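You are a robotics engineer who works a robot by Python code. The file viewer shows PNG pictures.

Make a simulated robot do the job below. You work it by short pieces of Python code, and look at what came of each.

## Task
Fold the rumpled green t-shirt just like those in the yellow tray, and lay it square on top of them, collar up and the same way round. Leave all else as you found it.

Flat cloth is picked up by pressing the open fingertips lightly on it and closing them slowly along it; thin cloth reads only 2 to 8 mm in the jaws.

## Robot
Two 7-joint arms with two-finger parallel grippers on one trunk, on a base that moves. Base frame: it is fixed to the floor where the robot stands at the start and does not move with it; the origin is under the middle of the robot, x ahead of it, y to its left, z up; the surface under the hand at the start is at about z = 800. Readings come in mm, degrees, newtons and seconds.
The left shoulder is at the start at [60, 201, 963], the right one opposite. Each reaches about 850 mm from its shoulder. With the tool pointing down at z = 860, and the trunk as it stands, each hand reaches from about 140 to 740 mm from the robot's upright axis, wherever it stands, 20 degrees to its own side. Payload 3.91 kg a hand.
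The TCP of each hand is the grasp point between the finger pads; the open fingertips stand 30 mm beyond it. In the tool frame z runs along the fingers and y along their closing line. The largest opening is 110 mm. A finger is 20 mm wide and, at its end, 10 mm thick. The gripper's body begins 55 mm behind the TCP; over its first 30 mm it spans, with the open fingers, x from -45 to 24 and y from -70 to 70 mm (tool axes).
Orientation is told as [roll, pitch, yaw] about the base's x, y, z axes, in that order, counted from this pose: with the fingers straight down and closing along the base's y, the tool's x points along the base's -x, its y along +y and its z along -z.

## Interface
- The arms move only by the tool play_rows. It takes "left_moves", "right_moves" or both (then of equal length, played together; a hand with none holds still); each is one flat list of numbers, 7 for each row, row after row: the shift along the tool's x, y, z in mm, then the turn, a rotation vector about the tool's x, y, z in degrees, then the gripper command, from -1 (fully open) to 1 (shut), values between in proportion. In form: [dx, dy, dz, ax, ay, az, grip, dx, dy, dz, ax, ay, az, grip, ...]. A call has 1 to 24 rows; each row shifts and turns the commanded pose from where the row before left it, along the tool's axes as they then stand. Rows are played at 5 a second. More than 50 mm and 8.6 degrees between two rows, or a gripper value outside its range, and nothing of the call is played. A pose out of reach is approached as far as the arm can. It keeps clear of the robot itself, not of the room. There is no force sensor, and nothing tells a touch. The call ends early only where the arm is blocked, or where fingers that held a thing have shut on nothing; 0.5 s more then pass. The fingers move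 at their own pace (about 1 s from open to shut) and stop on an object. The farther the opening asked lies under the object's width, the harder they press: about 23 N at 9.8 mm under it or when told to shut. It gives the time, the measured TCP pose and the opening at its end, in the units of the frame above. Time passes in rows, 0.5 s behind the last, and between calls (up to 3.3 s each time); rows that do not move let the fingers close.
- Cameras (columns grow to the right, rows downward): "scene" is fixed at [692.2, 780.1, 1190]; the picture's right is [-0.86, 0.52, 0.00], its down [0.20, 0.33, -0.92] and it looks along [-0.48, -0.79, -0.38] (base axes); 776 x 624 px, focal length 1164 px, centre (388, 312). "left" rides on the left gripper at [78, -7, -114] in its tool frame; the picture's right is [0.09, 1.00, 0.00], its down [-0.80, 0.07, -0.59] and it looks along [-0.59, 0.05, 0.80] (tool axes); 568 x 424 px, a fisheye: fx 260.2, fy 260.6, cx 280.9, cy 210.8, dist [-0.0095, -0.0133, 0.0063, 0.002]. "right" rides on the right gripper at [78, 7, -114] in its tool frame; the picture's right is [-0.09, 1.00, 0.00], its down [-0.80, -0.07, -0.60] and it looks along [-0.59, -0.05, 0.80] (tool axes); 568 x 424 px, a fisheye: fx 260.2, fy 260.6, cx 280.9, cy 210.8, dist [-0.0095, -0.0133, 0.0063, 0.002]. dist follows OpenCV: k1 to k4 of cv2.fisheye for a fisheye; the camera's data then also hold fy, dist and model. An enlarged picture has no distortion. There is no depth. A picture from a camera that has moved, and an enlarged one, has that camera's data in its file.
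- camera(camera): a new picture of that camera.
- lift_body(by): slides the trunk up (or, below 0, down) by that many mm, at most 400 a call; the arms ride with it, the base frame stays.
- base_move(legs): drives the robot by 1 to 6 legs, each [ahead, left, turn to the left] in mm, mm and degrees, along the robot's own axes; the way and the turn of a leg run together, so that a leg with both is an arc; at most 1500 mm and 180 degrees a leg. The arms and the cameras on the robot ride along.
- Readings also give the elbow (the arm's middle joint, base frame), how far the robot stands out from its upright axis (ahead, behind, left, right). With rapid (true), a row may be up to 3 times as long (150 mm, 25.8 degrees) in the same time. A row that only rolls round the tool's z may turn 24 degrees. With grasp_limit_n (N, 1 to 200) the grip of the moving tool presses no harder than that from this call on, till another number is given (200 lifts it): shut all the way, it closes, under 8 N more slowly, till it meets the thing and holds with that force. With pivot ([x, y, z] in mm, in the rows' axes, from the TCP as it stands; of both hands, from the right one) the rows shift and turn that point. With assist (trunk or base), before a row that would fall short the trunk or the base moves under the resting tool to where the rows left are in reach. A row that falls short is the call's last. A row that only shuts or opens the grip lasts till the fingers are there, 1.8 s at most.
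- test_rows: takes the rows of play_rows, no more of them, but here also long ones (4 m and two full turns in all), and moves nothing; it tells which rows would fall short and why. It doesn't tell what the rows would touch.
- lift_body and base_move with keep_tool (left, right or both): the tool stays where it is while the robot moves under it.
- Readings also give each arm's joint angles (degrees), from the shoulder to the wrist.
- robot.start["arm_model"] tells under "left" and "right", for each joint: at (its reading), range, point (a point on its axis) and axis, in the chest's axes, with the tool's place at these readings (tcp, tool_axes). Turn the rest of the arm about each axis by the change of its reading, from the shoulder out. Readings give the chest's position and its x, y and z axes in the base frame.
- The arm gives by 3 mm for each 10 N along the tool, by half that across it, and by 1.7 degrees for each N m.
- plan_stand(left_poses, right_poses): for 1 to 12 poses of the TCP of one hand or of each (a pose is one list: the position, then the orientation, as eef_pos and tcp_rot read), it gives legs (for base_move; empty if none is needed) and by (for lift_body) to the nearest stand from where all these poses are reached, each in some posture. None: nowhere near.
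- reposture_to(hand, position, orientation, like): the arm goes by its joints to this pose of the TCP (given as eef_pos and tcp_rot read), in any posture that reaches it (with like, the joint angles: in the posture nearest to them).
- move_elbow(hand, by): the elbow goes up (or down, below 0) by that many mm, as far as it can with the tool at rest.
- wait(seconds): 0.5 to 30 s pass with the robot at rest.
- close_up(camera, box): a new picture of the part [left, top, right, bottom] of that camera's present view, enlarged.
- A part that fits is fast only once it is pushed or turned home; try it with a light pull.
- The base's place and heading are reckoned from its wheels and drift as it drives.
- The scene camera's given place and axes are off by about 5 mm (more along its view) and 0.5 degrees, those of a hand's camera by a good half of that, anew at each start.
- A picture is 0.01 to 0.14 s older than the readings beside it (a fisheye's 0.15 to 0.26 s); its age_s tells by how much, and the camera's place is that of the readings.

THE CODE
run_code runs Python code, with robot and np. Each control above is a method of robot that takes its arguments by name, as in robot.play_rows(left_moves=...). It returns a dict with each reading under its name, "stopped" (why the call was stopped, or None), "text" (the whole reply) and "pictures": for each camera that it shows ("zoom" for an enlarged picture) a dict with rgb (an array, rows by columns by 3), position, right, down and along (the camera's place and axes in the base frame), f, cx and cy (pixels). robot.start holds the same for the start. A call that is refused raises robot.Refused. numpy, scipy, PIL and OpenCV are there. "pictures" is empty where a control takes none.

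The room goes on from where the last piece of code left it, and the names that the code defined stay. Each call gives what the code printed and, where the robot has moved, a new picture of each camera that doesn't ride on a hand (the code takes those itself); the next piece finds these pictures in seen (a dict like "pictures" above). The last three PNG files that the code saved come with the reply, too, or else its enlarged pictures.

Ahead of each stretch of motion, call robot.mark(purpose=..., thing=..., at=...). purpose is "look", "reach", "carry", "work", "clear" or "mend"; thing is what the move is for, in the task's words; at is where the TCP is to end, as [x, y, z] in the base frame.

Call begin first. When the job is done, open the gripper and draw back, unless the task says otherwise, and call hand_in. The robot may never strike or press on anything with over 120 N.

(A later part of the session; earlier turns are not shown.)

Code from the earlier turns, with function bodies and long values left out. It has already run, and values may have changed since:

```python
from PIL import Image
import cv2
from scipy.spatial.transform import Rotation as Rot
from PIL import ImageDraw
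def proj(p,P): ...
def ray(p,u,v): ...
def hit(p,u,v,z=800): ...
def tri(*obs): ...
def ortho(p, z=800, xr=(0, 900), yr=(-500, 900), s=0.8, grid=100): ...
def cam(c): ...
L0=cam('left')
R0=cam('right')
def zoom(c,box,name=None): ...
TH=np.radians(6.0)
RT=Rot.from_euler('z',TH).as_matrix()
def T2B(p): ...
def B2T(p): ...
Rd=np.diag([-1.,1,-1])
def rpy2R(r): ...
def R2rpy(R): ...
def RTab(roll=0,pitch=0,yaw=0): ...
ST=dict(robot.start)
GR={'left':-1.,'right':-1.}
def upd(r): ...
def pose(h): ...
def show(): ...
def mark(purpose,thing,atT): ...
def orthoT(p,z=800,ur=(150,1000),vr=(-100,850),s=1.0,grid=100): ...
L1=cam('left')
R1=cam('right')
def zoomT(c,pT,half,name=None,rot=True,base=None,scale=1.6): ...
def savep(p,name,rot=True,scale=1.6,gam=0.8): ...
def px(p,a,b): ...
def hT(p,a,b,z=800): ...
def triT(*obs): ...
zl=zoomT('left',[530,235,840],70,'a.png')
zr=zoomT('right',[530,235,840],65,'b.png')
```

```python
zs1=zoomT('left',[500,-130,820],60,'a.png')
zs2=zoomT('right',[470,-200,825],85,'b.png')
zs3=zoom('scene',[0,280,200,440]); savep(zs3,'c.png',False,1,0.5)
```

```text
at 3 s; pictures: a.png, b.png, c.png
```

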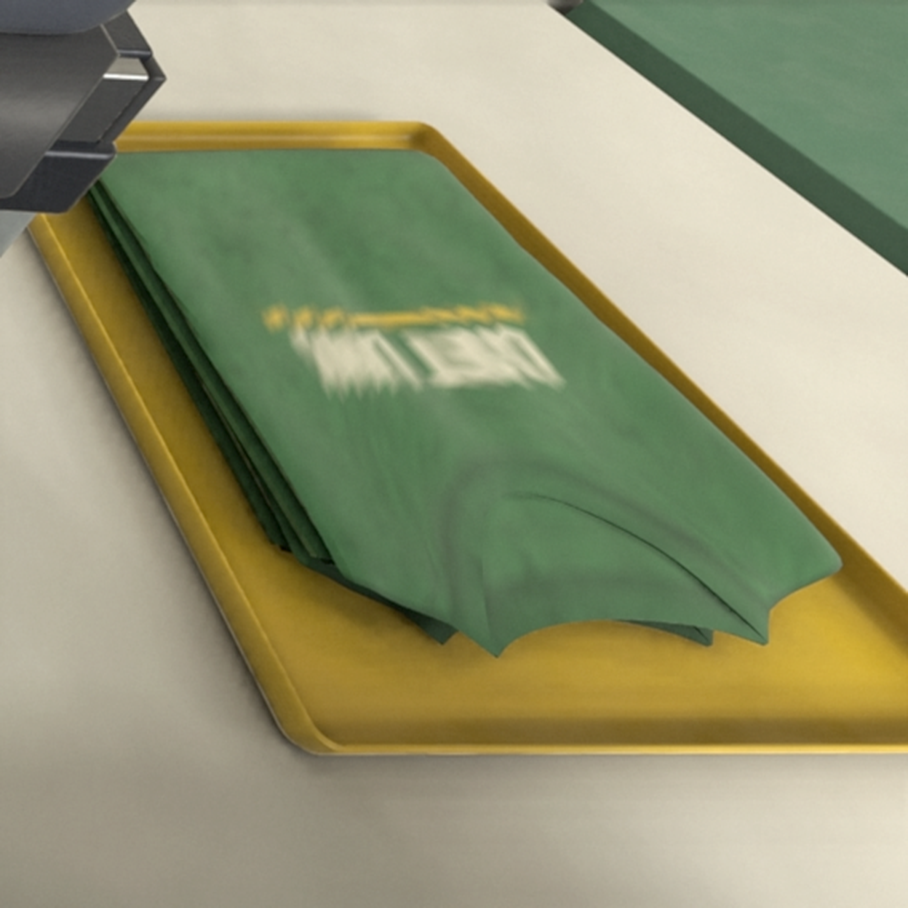

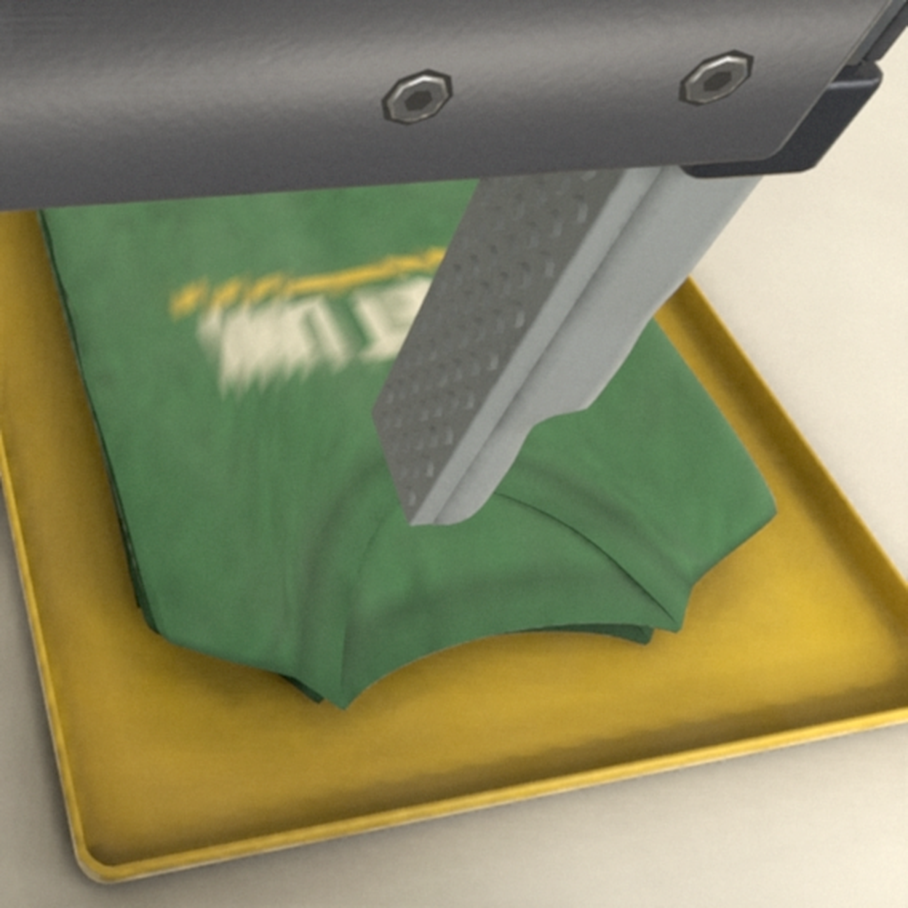

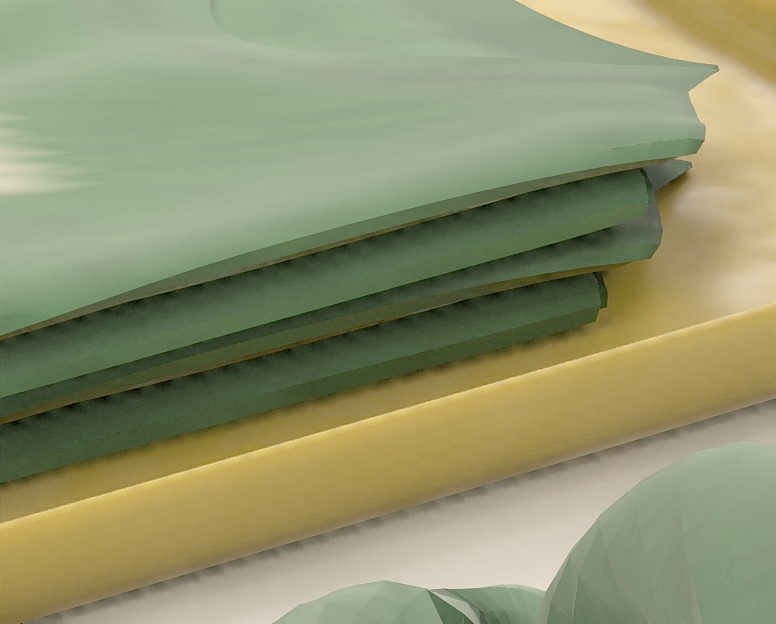

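```python
print('collarL',triT((zs1,499,657),(zs2,346,709)))
print('collarR',triT((zs1,766,644),(zs2,680,631)))
print('shoulderR',triT((zs1,842,568),(zs2,776,511)))
print('low collarR',triT((zs1,712,645),(zs2,649,643)))
for z in (830,835):print([hT(zs1,a,b,z) for a,b in[(100,172),(125,155),(430,153),(345,575),(842,568),(600,322),(215,355)]])
print('pile pts',triT((zl,240,752),(zr,392,724)),triT((zl,360,815),(zr,479,758)),triT((zl,362,683),(zr,499,650)),triT((zl,603,670),(zr,728,603)))
print('table corner',hT(L1,1135-145,847-725,800) if 0 else B2T(hit(L1,567-145/2,423-725/2,795)),B2T(hit(R1,567-105/2,423-335/2,795)))
mark('reach','rumpled green t-shirt',[365,640,1150])
```

```text
collarL (array([ 350.2, -142.2,  819.3]), array([0.1, 0.1]))
collarR (array([ 354.6, -291.7,  817.2]), array([0.3, 0.3]))
shoulderR (array([ 390.7, -351.6,  830.8]), array([2.2, 2.2]))
low collarR (array([ 357.3, -288.2,  799.1]), array([0.2, 0.2]))
[array([687.7, -82.6, 830. ]), array([ 705.6, -110.8,  830. ]), array([ 704. , -353.1,  830. ]), array([389.7, -77.4, 830. ]), array([ 388.8, -350.9,  830. ]), array([ 546.6, -353.5,  830. ]), array([525.9, -82.2, 830. ])]
[array([683.1, -77.4, 835. ]), array([ 700.7, -105.2,  835. ]), array([ 699.1, -344.7,  835. ]), array([388.5, -72.2, 835. ]), array([ 387.6, -342.5,  835. ]), array([ 543.6, -345.1,  835. ]), array([523.1, -77. , 835. ])]
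pile pts (array([431.3, 293.9, 802.5]), array([1.3, 1.3])) (array([411.3, 259.2, 803.8]), array([1., 1.])) (array([449.3, 254.2, 812. ]), array([1.6, 1.6])) (array([455.6, 172.5, 803.8]), array([1.3, 1.3]))
table corner [240.98353559 822.55414457 795.        ] [961.87550517 814.9817738  795.        ]
at 3 s; pictures: none, as the robot has not moved
```

```python
from scipy.spatial.transform import Slerp
from scipy.interpolate import PchipInterpolator
def toR(o):
    o=np.asarray(o,float)
    return o if o.shape==(3,3) else RTab(*o)
def build(paths,step=40,astep=7.5,ns=None,smooth=True):
    """paths: {hand:[(posT|None, rpyT|R|None, grip|None),...]} same number of waypoints. returns {hand:[(posB,R,g)...]}"""
    W={}
    for h,wl in paths.items():
        p,R=pose(h); g=GR[h]; w=[(p,R,g)]
        for x in wl:
            x=list(x)+[None]*(3-len(x))
            p=T2B(x[0]) if x[0] is not None else p
            R=toR(x[1]) if x[1] is not None else R
            g=x[2] if x[2] is not None else g
            w.append((p,R,g))
        W[h]=w
    m=len(next(iter(W.values())))-1
    steps=step if hasattr(step,'__len__') else [step]*m
    N=[]
    for i in range(m):
        n=1
        for w in W.values():
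            n=max(n,np.linalg.norm(w[i+1][0]-w[i][0])/steps[i],np.degrees(Rot.from_matrix(w[i][1].T@w[i+1][1]).magnitude())/astep)
        N.append(int(np.ceil(n-1e-6)) if (ns is None or ns[i] is None) else ns[i])
    t=np.concatenate([[0],np.cumsum(N)]); tt=np.arange(1,t[-1]+1)
    out={}
    for h,w in W.items():
        P=np.array([x[0] for x in w])
        if smooth and m>1:
            from scipy.interpolate import CubicHermiteSpline
            PT=P@RT
            d=PchipInterpolator(t,PT).derivative()(t)
            d[0]=(PT[1]-PT[0])/N[0]; d[-1]=(PT[-1]-PT[-2])/N[-1]
            Q=CubicHermiteSpline(t,PT,d)(tt)@RT.T
        else: Q=np.stack([np.interp(tt,t,P[:,k]) for k in range(3)],1)
        Rs=Slerp(t,Rot.from_matrix([x[1] for x in w]))(tt).as_matrix()
        G=np.interp(tt,t,[x[2] for x in w])
        out[h]=list(zip(Q,Rs,G))
    return out
def rows_of(h,seq,start=None):
    p,R=start or pose(h); rows=[]
    for q,S,g in seq:
        rows.append(list(R.T@(q-p))+list(Rot.from_matrix(R.T@S).as_rotvec(degrees=True))+[float(np.clip(g,-1,1))]); p,R=q,S
    return np.array(rows)
def test(paths,**kw):
    S=build(paths,**kw); n=len(next(iter(S.values()))); idx=np.unique(np.linspace(0,n-1,min(n,24)).round().astype(int))
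    r=robot.test_rows(**{h+'_moves':[float(x) for x in rows_of(h,[S[h][i] for i in idx]).ravel()] for h in S})
    print(n,'rows;',r['text']); return r
def play(S,**kw):
    n=len(next(iter(S.values()))); k=int(np.ceil(n/24)); cuts=np.linspace(0,n,k+1).round().astype(int)
    for a,b in zip(cuts[:-1],cuts[1:]):
        rw={h:rows_of(h,S[h][a:b]) for h in S}
        r=upd(robot.play_rows(**{h+'_moves':[float(x) for x in rw[h].ravel()] for h in S},**kw))
        for h in S: GR[h]=float(S[h][b-1][2])
        err=max(np.linalg.norm(pose(h)[0]-S[h][b-1][0]) for h in S)
        if r['stopped'] or err>12:
            print('!!',err,r['text']); return False
    return True
def go(paths,step=40,astep=7.5,ns=None,smooth=True,**kw):
    S=build(paths,step,astep,ns,smooth)
    lim=150 if kw.get('rapid') else 50
    for h in S:
        mx=np.linalg.norm(rows_of(h,S[h])[:,:3],axis=1).max()
        if mx>lim-1:
            assert ns is None,('too long',mx)
            return go(paths,np.array(step)*0.9 if hasattr(step,'__len__') else step*0.9,astep,ns,smooth,**kw)
    return play(S,**kw)
def baseT():
    b=ST['robot x, y, heading']; return B2T([b[0],b[1],0])[:2],b[2]-6.0
def drive(u,v,hd=0,**kw):
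    b=ST['robot x, y, heading']; d=T2B([u,v,0])[:2]-np.array(b[:2]); a=hd+6-b[2]
    th=np.radians(b[2]+a/2); c,s=np.cos(th),np.sin(th); k=1 if abs(a)<1e-3 else np.radians(a)/2/np.sin(np.radians(a)/2)
    leg=[float(k*(c*d[0]+s*d[1])),float(k*(-s*d[0]+c*d[1])),float(a)]
    r=upd(robot.base_move(legs=[leg],**kw)); 
    if r['stopped']: print(r['text'])
def both(n=('a.png','b.png')):
    L=cam('left');R=cam('right'); savep(L,n[0],True,2); savep(R,n[1],True,2); return L,R
P={'left':[(B2T([370,130,1110]),rpy2R([0,-12,-10]))],'right':[(B2T([370,-200,1110]),rpy2R([0,-12,10]))]}
test(P)
mark('reach','rumpled green t-shirt',[370,410,1110])
go(P); drive(0,280); show()
L2,R2=both()
```

```text
7 rows; every row is in reach
left T [ 370.3  412.9 1110.8] rpyT [  0.3 -11.9 -10. ] open 110.0 J [-3.4, 8.7, 23.0, 120.3, -31.7, 53.1, 33.5] elbT [ 112.  596. 1453.]
right T [ 371.2   83.2 1111.3] rpyT [  0.1 -12.    9.9] open 110.0 J [9.1, 2.0, 21.0, 121.6, -26.5, 51.2, 15.7] elbT [  74.  -36. 1455.]
baseT [-2.000e-01  2.834e+02] 6.0 chest z 1137.8 out [400.0, 290.0, 390.0, 390.0] t 7.5 stopped None
at 8 s; pictures: scene, a.png, b.png
```

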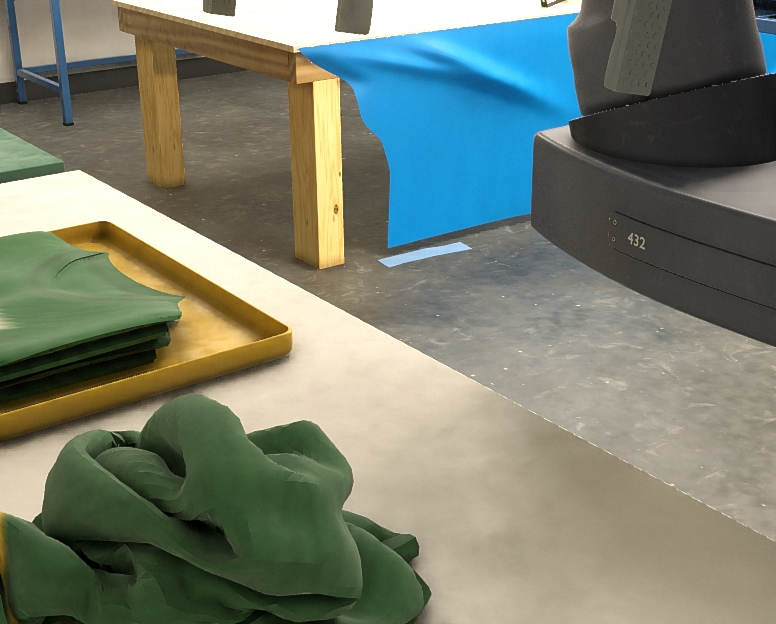

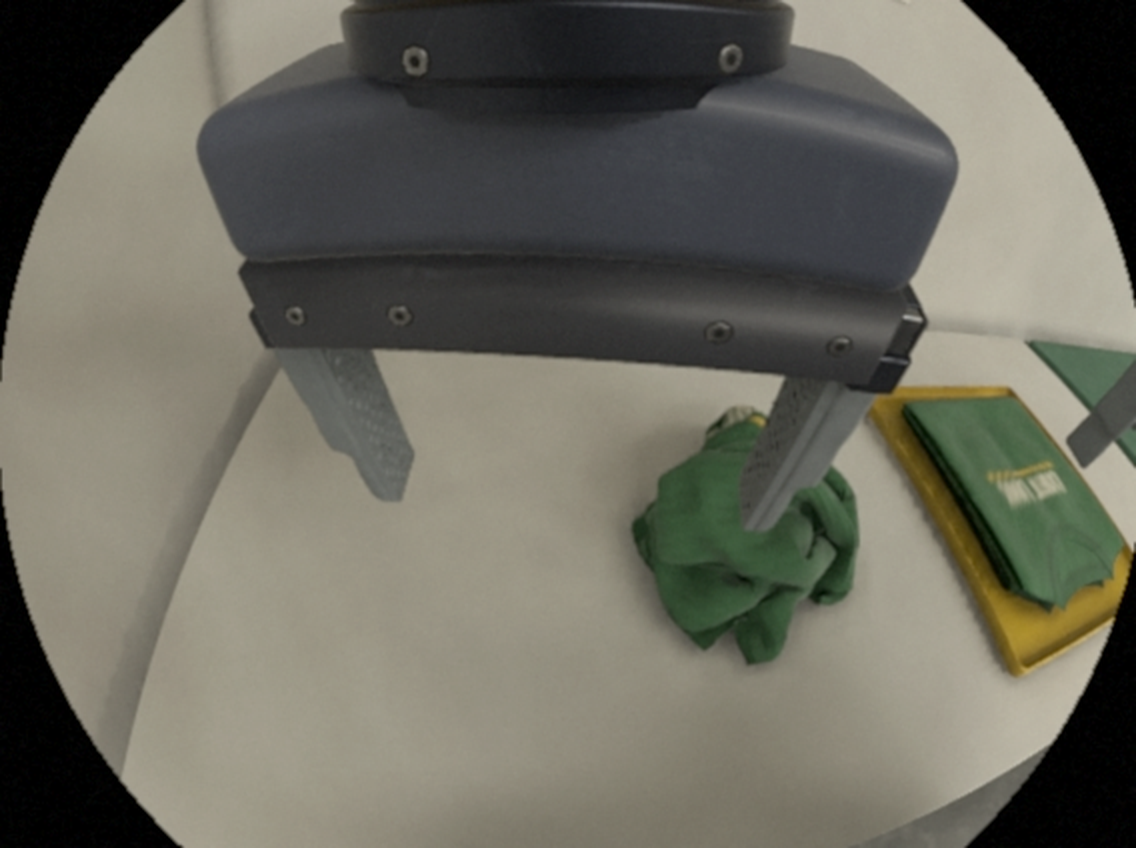

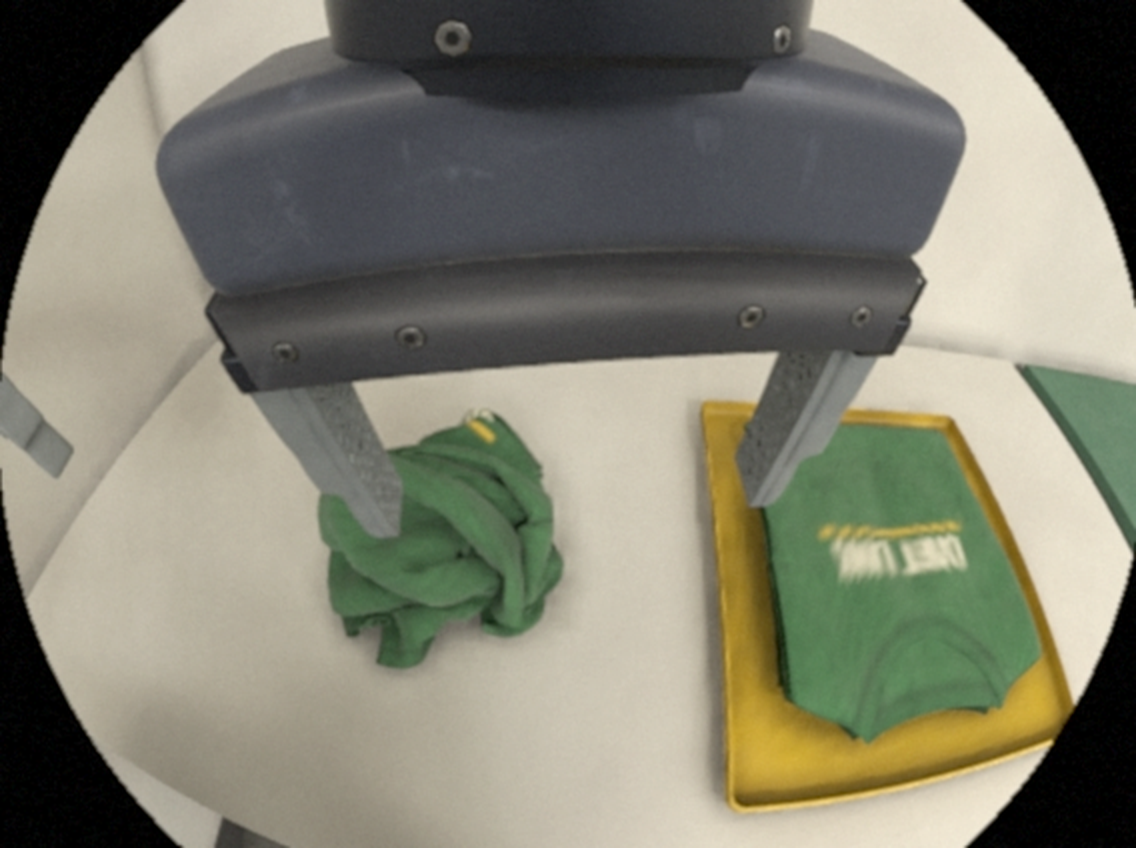

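```python
zr=zoomT('right',[540,225,835],72,'a.png')
zl=zoomT('left',[540,225,835],70,'b.png')
zn=zoomT('right',[440,240,810],45,'c.png')
```

```text
at 8 s; pictures: a.png, b.png, c.png
```

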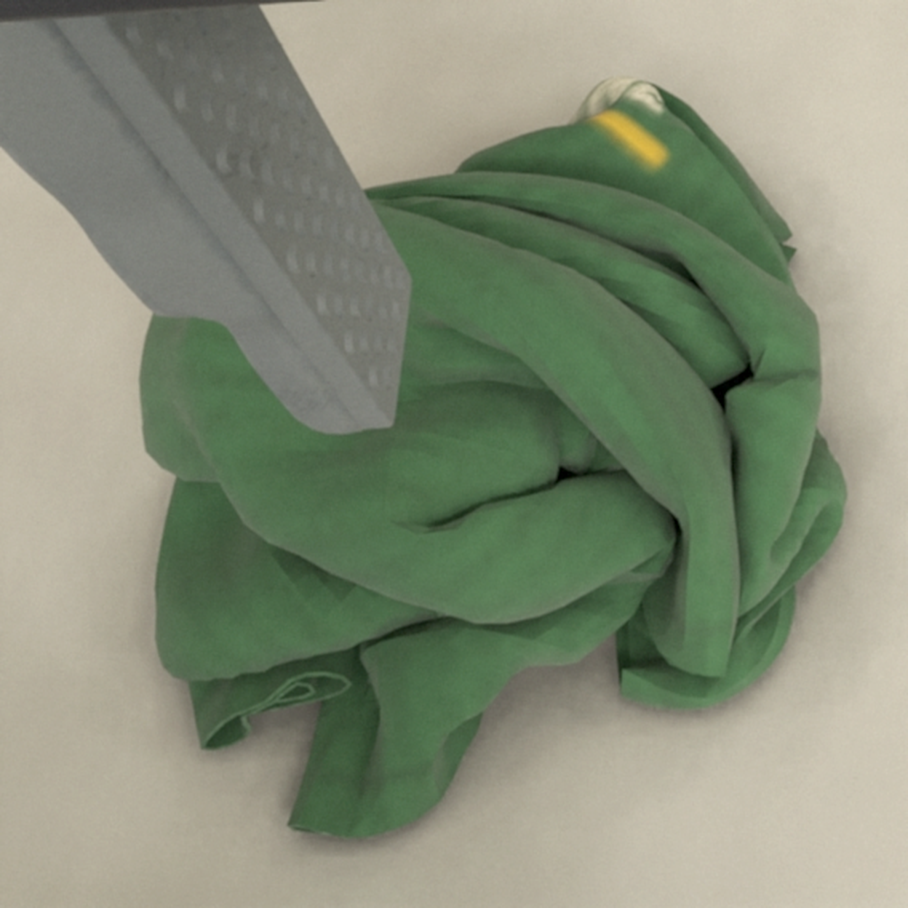

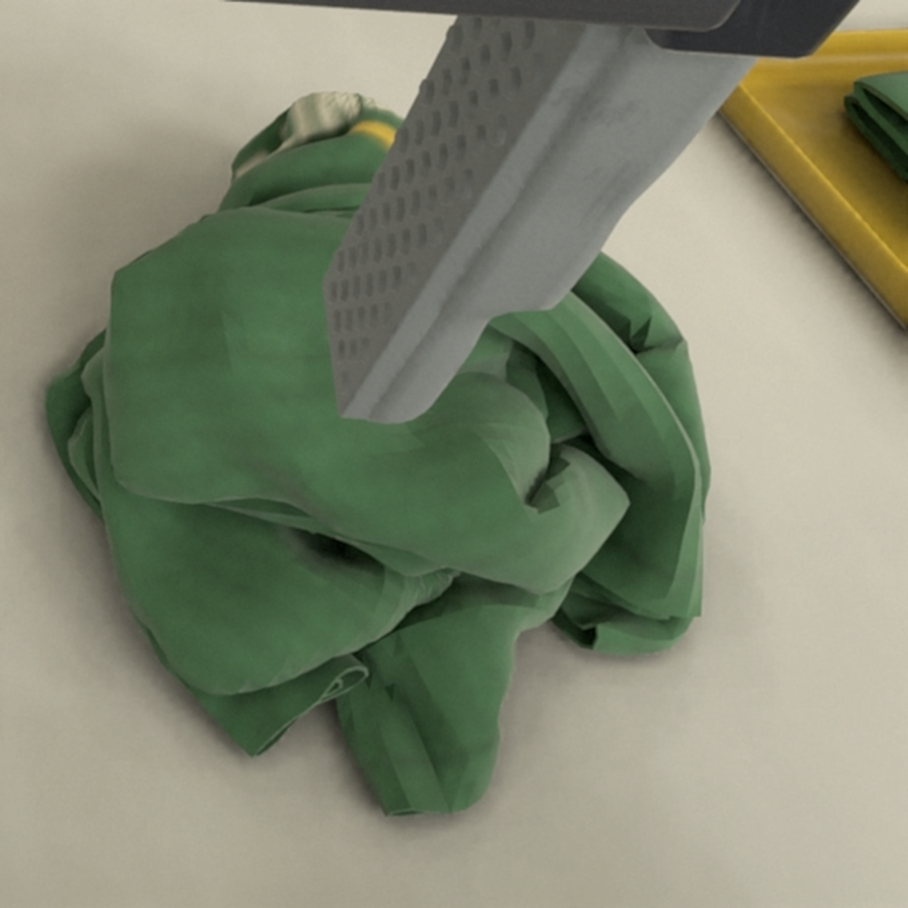

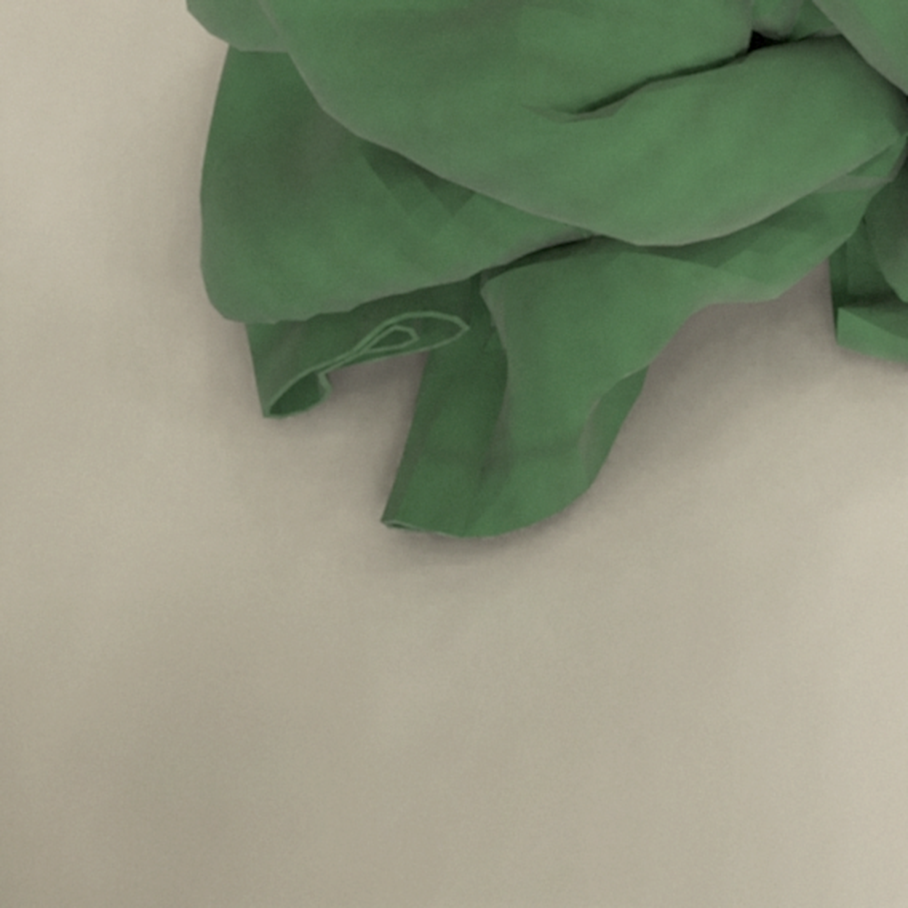

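```python
def G(mm): return 1-2*mm/110.
print(triT((zr,290,825),(zl,386,815)),triT((zr,204,748),(zl,256,755)),triT((zr,349,684),(zl,368,673)))
print([hT(zn,a,b,804) for a,b in[(382,521),(470,537),(585,495),(645,372),(405,457),(580,455)]])
mark('reach','corner of the rumpled green t-shirt',[420,238,830])
go({'left':[([412,240,900],[0,0,0],G(62))]}); show()
L=cam('left'); zl=zoomT('left',[425,240,805],80,'a.png')
```

```text
(array([411.8, 259.7, 804.2]), array([0.4, 0.4])) (array([430.9, 293.8, 805.7]), array([1., 1.])) (array([449.3, 253.9, 814.5]), array([1., 1.]))
[array([411.2, 260.4, 804. ]), array([409.6, 240.7, 804. ]), array([419.7, 219.6, 804. ]), array([446.2, 214.9, 804. ]), array([424.2, 260.8, 804. ]), array([427.6, 223.4, 804. ])]
left T [411.5 239.2 900. ] rpyT [ 0.   0.  -0.2] open 61.9 J [-21.8, 60.2, 13.8, 98.0, -45.6, 43.2, 68.9] elbT [ 334.  440. 1333.]
right T [ 370.6   82.1 1111.2] rpyT [  0.1 -12.    9.9] open 110.0 J [9.1, 1.7, 21.0, 121.8, -26.4, 51.2, 15.7] elbT [  73.  -37. 1455.]
baseT [-2.000e-01  2.833e+02] 6.0 chest z 1137.8 out [460.0, 290.0, 290.0, 390.0] t 9.5 stopped None
at 10 s; pictures: scene, a.png
```

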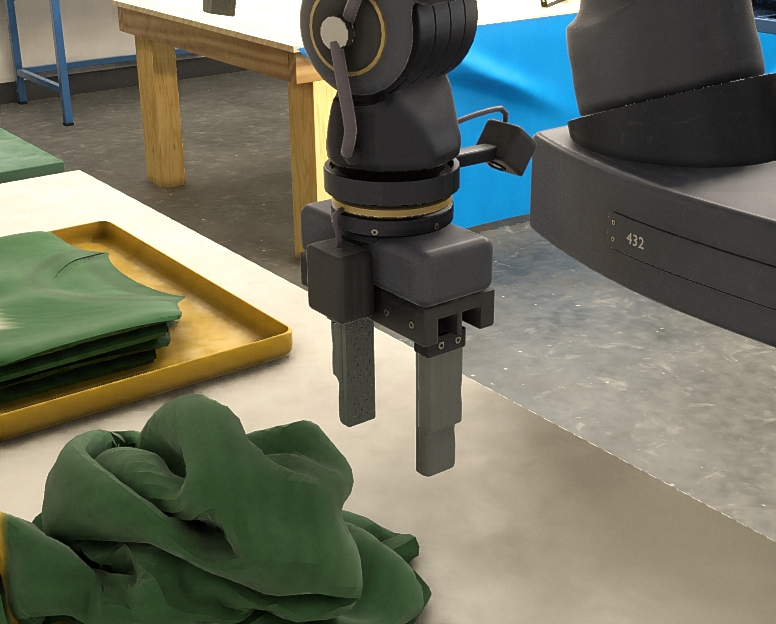

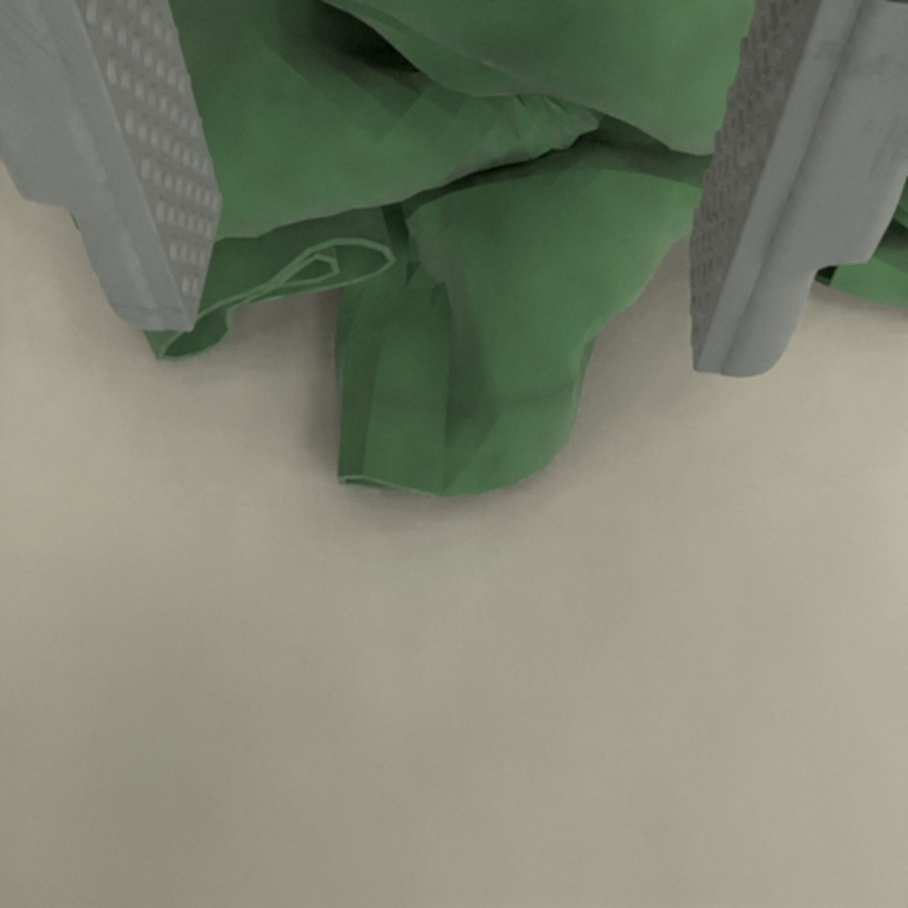

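```python
def tips(h):
    p,R=pose(h); o=ST[h+'_opening']/2
    return np.array([p+R@np.array([x,s*o,30]) for s in(1,-1) for x in(10,-10)])
print(proj(seen['scene'],tips('left')).round(1))
uv=proj(zl,tips('left')); print(((567-uv)*1.6).round(1))
print([hT(zl,a,b,804) for a,b in[(340,482),(445,495),(565,450),(595,340),(338,300),(160,357),(240,308)]])
print(triT((zr,290,825),(zl,340,483)))
mark('reach','corner of the rumpled green t-shirt',[422,238,830])
go({'left':[([422,238,845],None,None),([422,238,831],None,None)]},step=[30,8]); show()
```

```text
[[444.7 453. ]
 [416.5 463.9]
 [378.4 411.9]
 [351.  421.4]]
[[194.8 345.4]
 [226.1 208.8]
 [700.  386.1]
 [695.9 244. ]]
[array([410.3, 258.2, 804. ]), array([409.5, 240.4, 804. ]), array([419.1, 220.6, 804. ]), array([440.3, 215.9, 804. ]), array([444.5, 263.3, 804. ]), array([430.4, 293.4, 804. ]), array([441.3, 280.9, 804. ])]
(array([409.6, 258. , 807.3]), array([0.7, 0.7]))
left T [422.9 238.6 830.9] rpyT [ 0.1  0.1 -0.3] open 61.9 J [-21.6, 70.0, 9.2, 93.2, -48.6, 36.8, 69.5] elbT [ 356.  414. 1287.]
right T [ 371.1   81.9 1111. ] rpyT [  0.1 -12.    9.9] open 110.0 J [9.1, 1.8, 21.0, 121.7, -26.4, 51.2, 15.7] elbT [  73.  -37. 1455.]
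baseT [-2.000e-01  2.833e+02] 6.0 chest z 1137.7 out [470.0, 290.0, 290.0, 390.0] t 10.6 stopped None
at 11 s; pictures: scene
```

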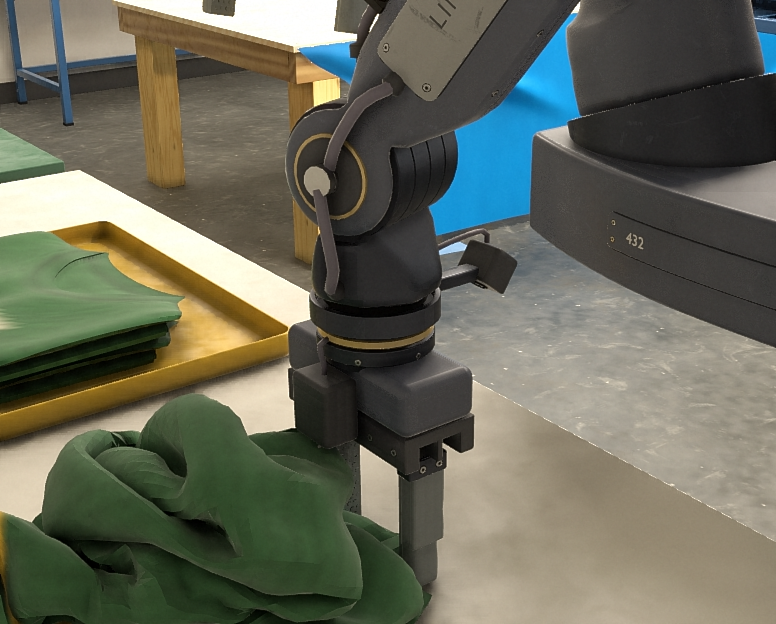

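```python
go({'left':[([422,238,828],[0,0,0],None)]}); show()
go({'left':[(None,None,1)]},ns=[6]); show()
L=cam('left'); zl=zoomT('left',[425,240,805],80,'a.png')
```

```text
left T [422.5 237.8 830. ] rpyT [0.1 0.1 0.2] open 61.5 J [-21.8, 70.2, 9.1, 93.1, -48.5, 36.7, 69.9] elbT [ 356.  413. 1286.]
right T [ 370.9   82.  1111.2] rpyT [  0.1 -12.    9.9] open 110.0 J [9.1, 1.8, 21.0, 121.7, -26.4, 51.2, 15.7] elbT [  73.  -37. 1455.]
baseT [-2.000e-01  2.833e+02] 6.0 chest z 1137.9 out [470.0, 290.0, 290.0, 390.0] t 11.0 stopped None
left T [422.  237.1 830. ] rpyT [0. 0. 0.] open 4.9 J [-21.8, 70.2, 9.1, 93.1, -48.5, 36.6, 69.9] elbT [ 356.  413. 1286.]
right T [ 371.    82.  1111.1] rpyT [  0.1 -12.    9.9] open 110.0 J [9.1, 1.8, 20.9, 121.7, -26.5, 51.2, 15.7] elbT [  73.  -37. 1455.]
baseT [-2.000e-01  2.833e+02] 6.0 chest z 1137.8 out [470.0, 290.0, 290.0, 390.0] t 19.0 stopped None
at 19 s; pictures: scene, a.png
```

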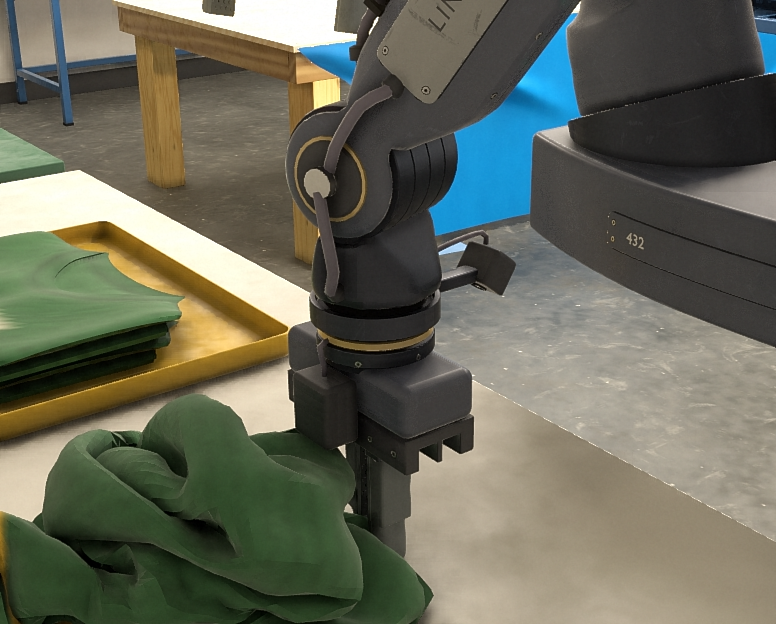

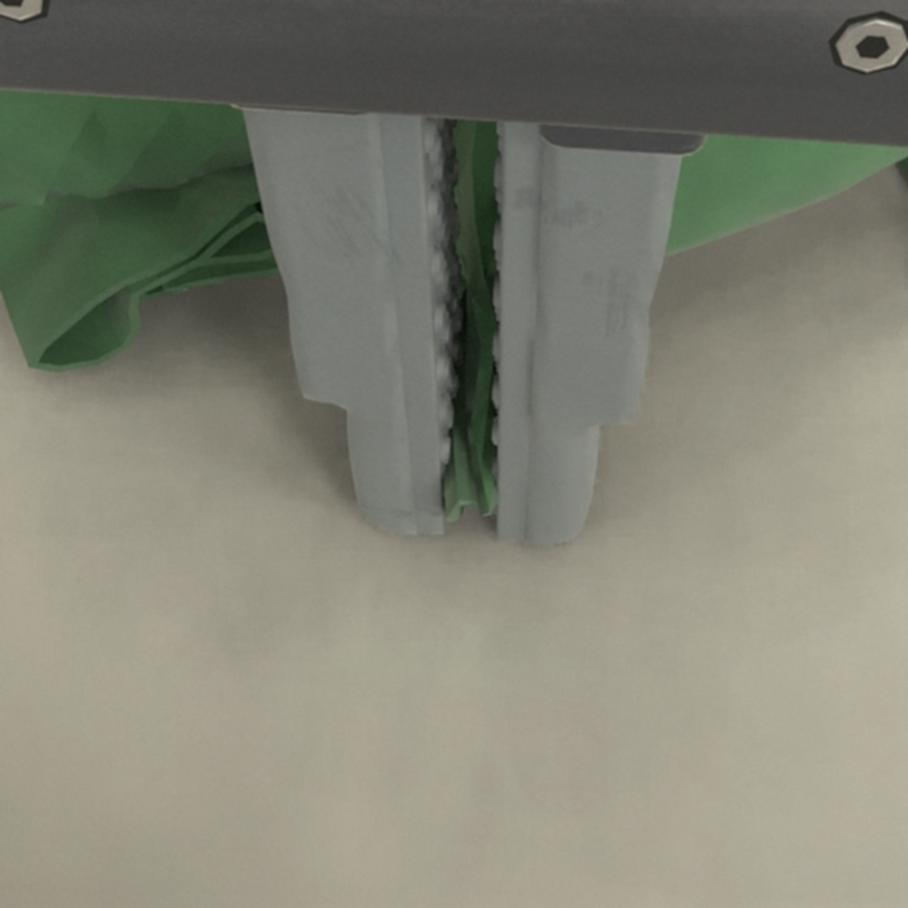

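```python
P={'left':[([440,260,1000],[0,-10,0]),([500,340,1350],[0,-50,-10]),([520,370,1660],[0,-85,-15])],
   'right':[([360,60,1120],[0,-30,20]),([350,40,1150],[0,-60,45]),([350,30,1150],[0,-72,58])]}
r=test(P)
print(r.keys())
```

```text
23 rows; every row is in reach
dict_keys(['stopped', 'text', 'every row is in reach', 'pictures'])
at 19 s; pictures: scene
```

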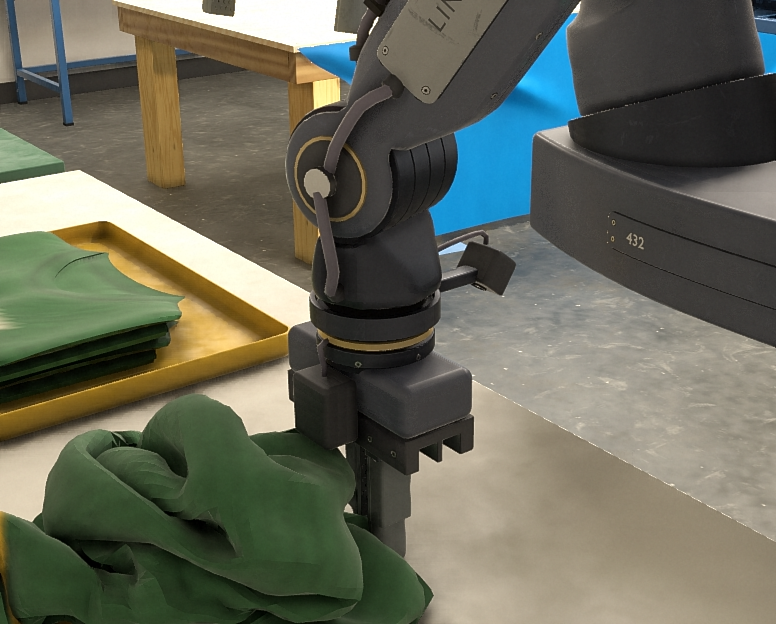

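```python
mark('work','rumpled green t-shirt',[520,370,1660])
go(P,step=42); show()
L,R=both()
```

```text
left T [ 516.2  372.3 1658.7] rpyT [  0.1 -84.9 -14.7] open 4.9 J [-29.5, 14.8, 22.1, 45.4, -52.1, 52.8, 19.0] elbT [ 136.  556. 1460.]
right T [ 350.4   30.2 1150.1] rpyT [  0.6 -71.9  57.3] open 110.0 J [-56.4, -21.4, -87.6, 126.6, 42.2, 55.8, -121.9] elbT [  -6. -123. 1399.]
baseT [-2.000e-01  2.833e+02] 6.0 chest z 1138.1 out [550.0, 290.0, 350.0, 480.0] t 24.6 stopped None
at 25 s; pictures: scene, a.png, b.png
```

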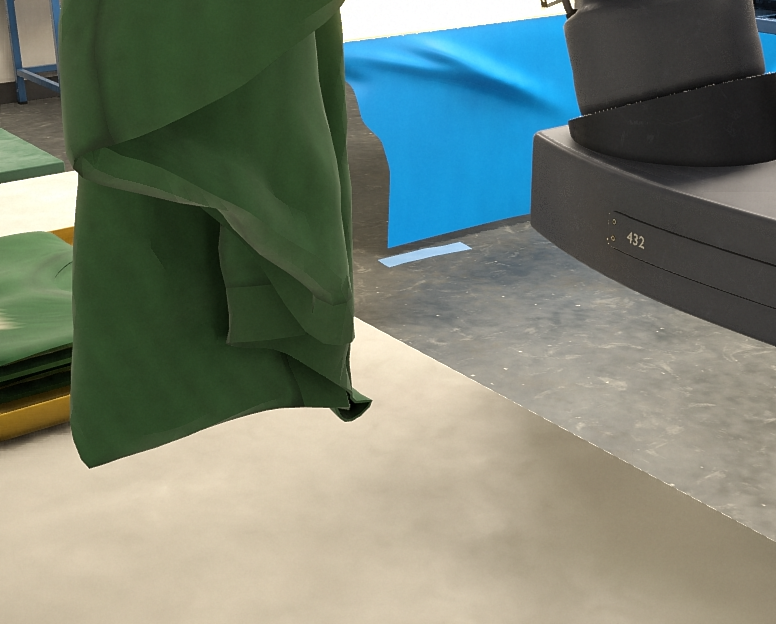

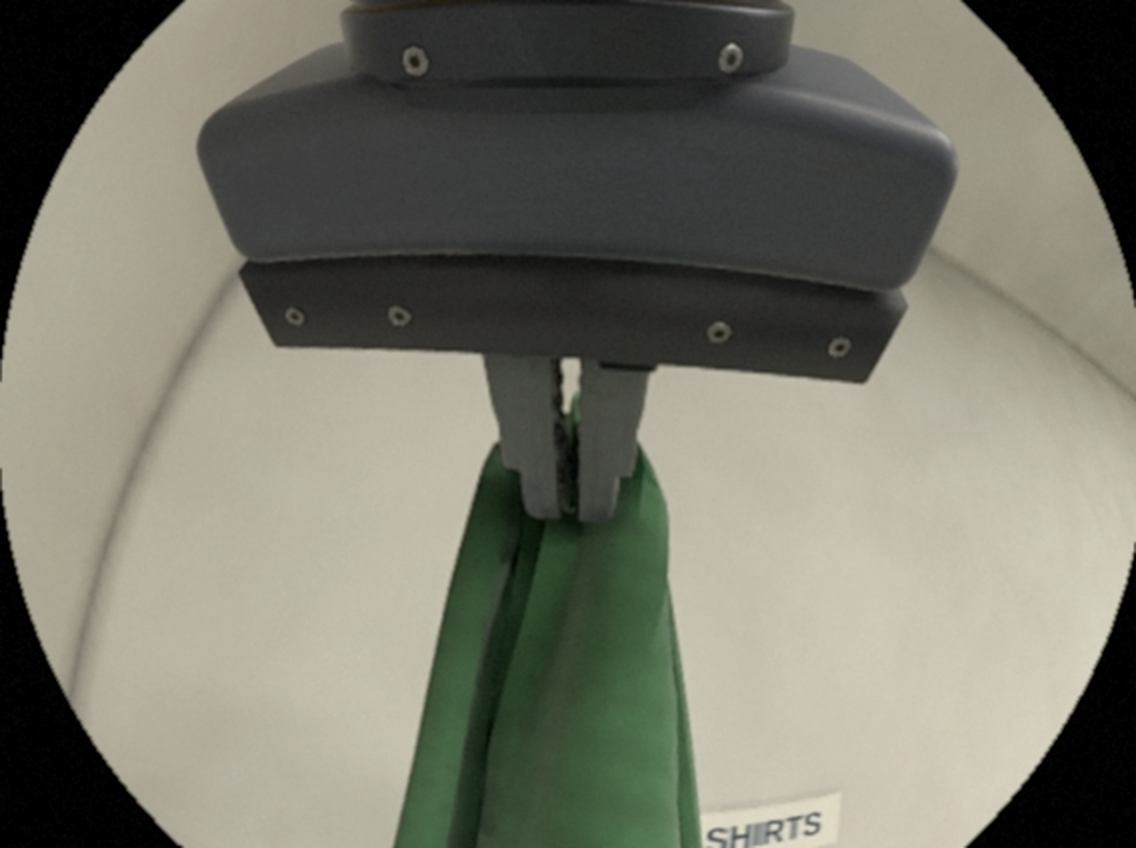

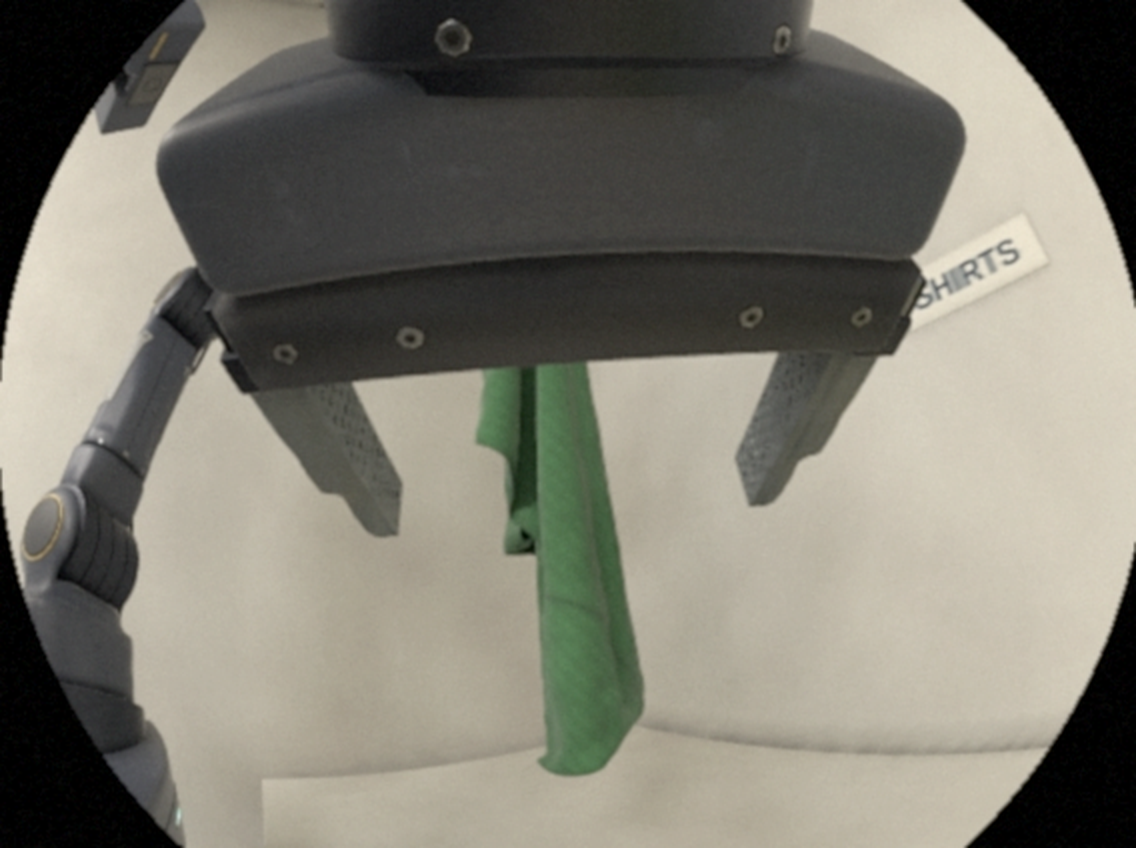

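```python
S=cam('scene')
z1=zoomT('right',[530,370,1230],75,'a.png')
z2=zoomT('right',[530,370,1010],65,'b.png')
z3=zoom('scene',[0,0,480,480]); savep(z3,'c.png',False,1.4,0.6)
```

```text
at 27 s; pictures: a.png, b.png, c.png
```

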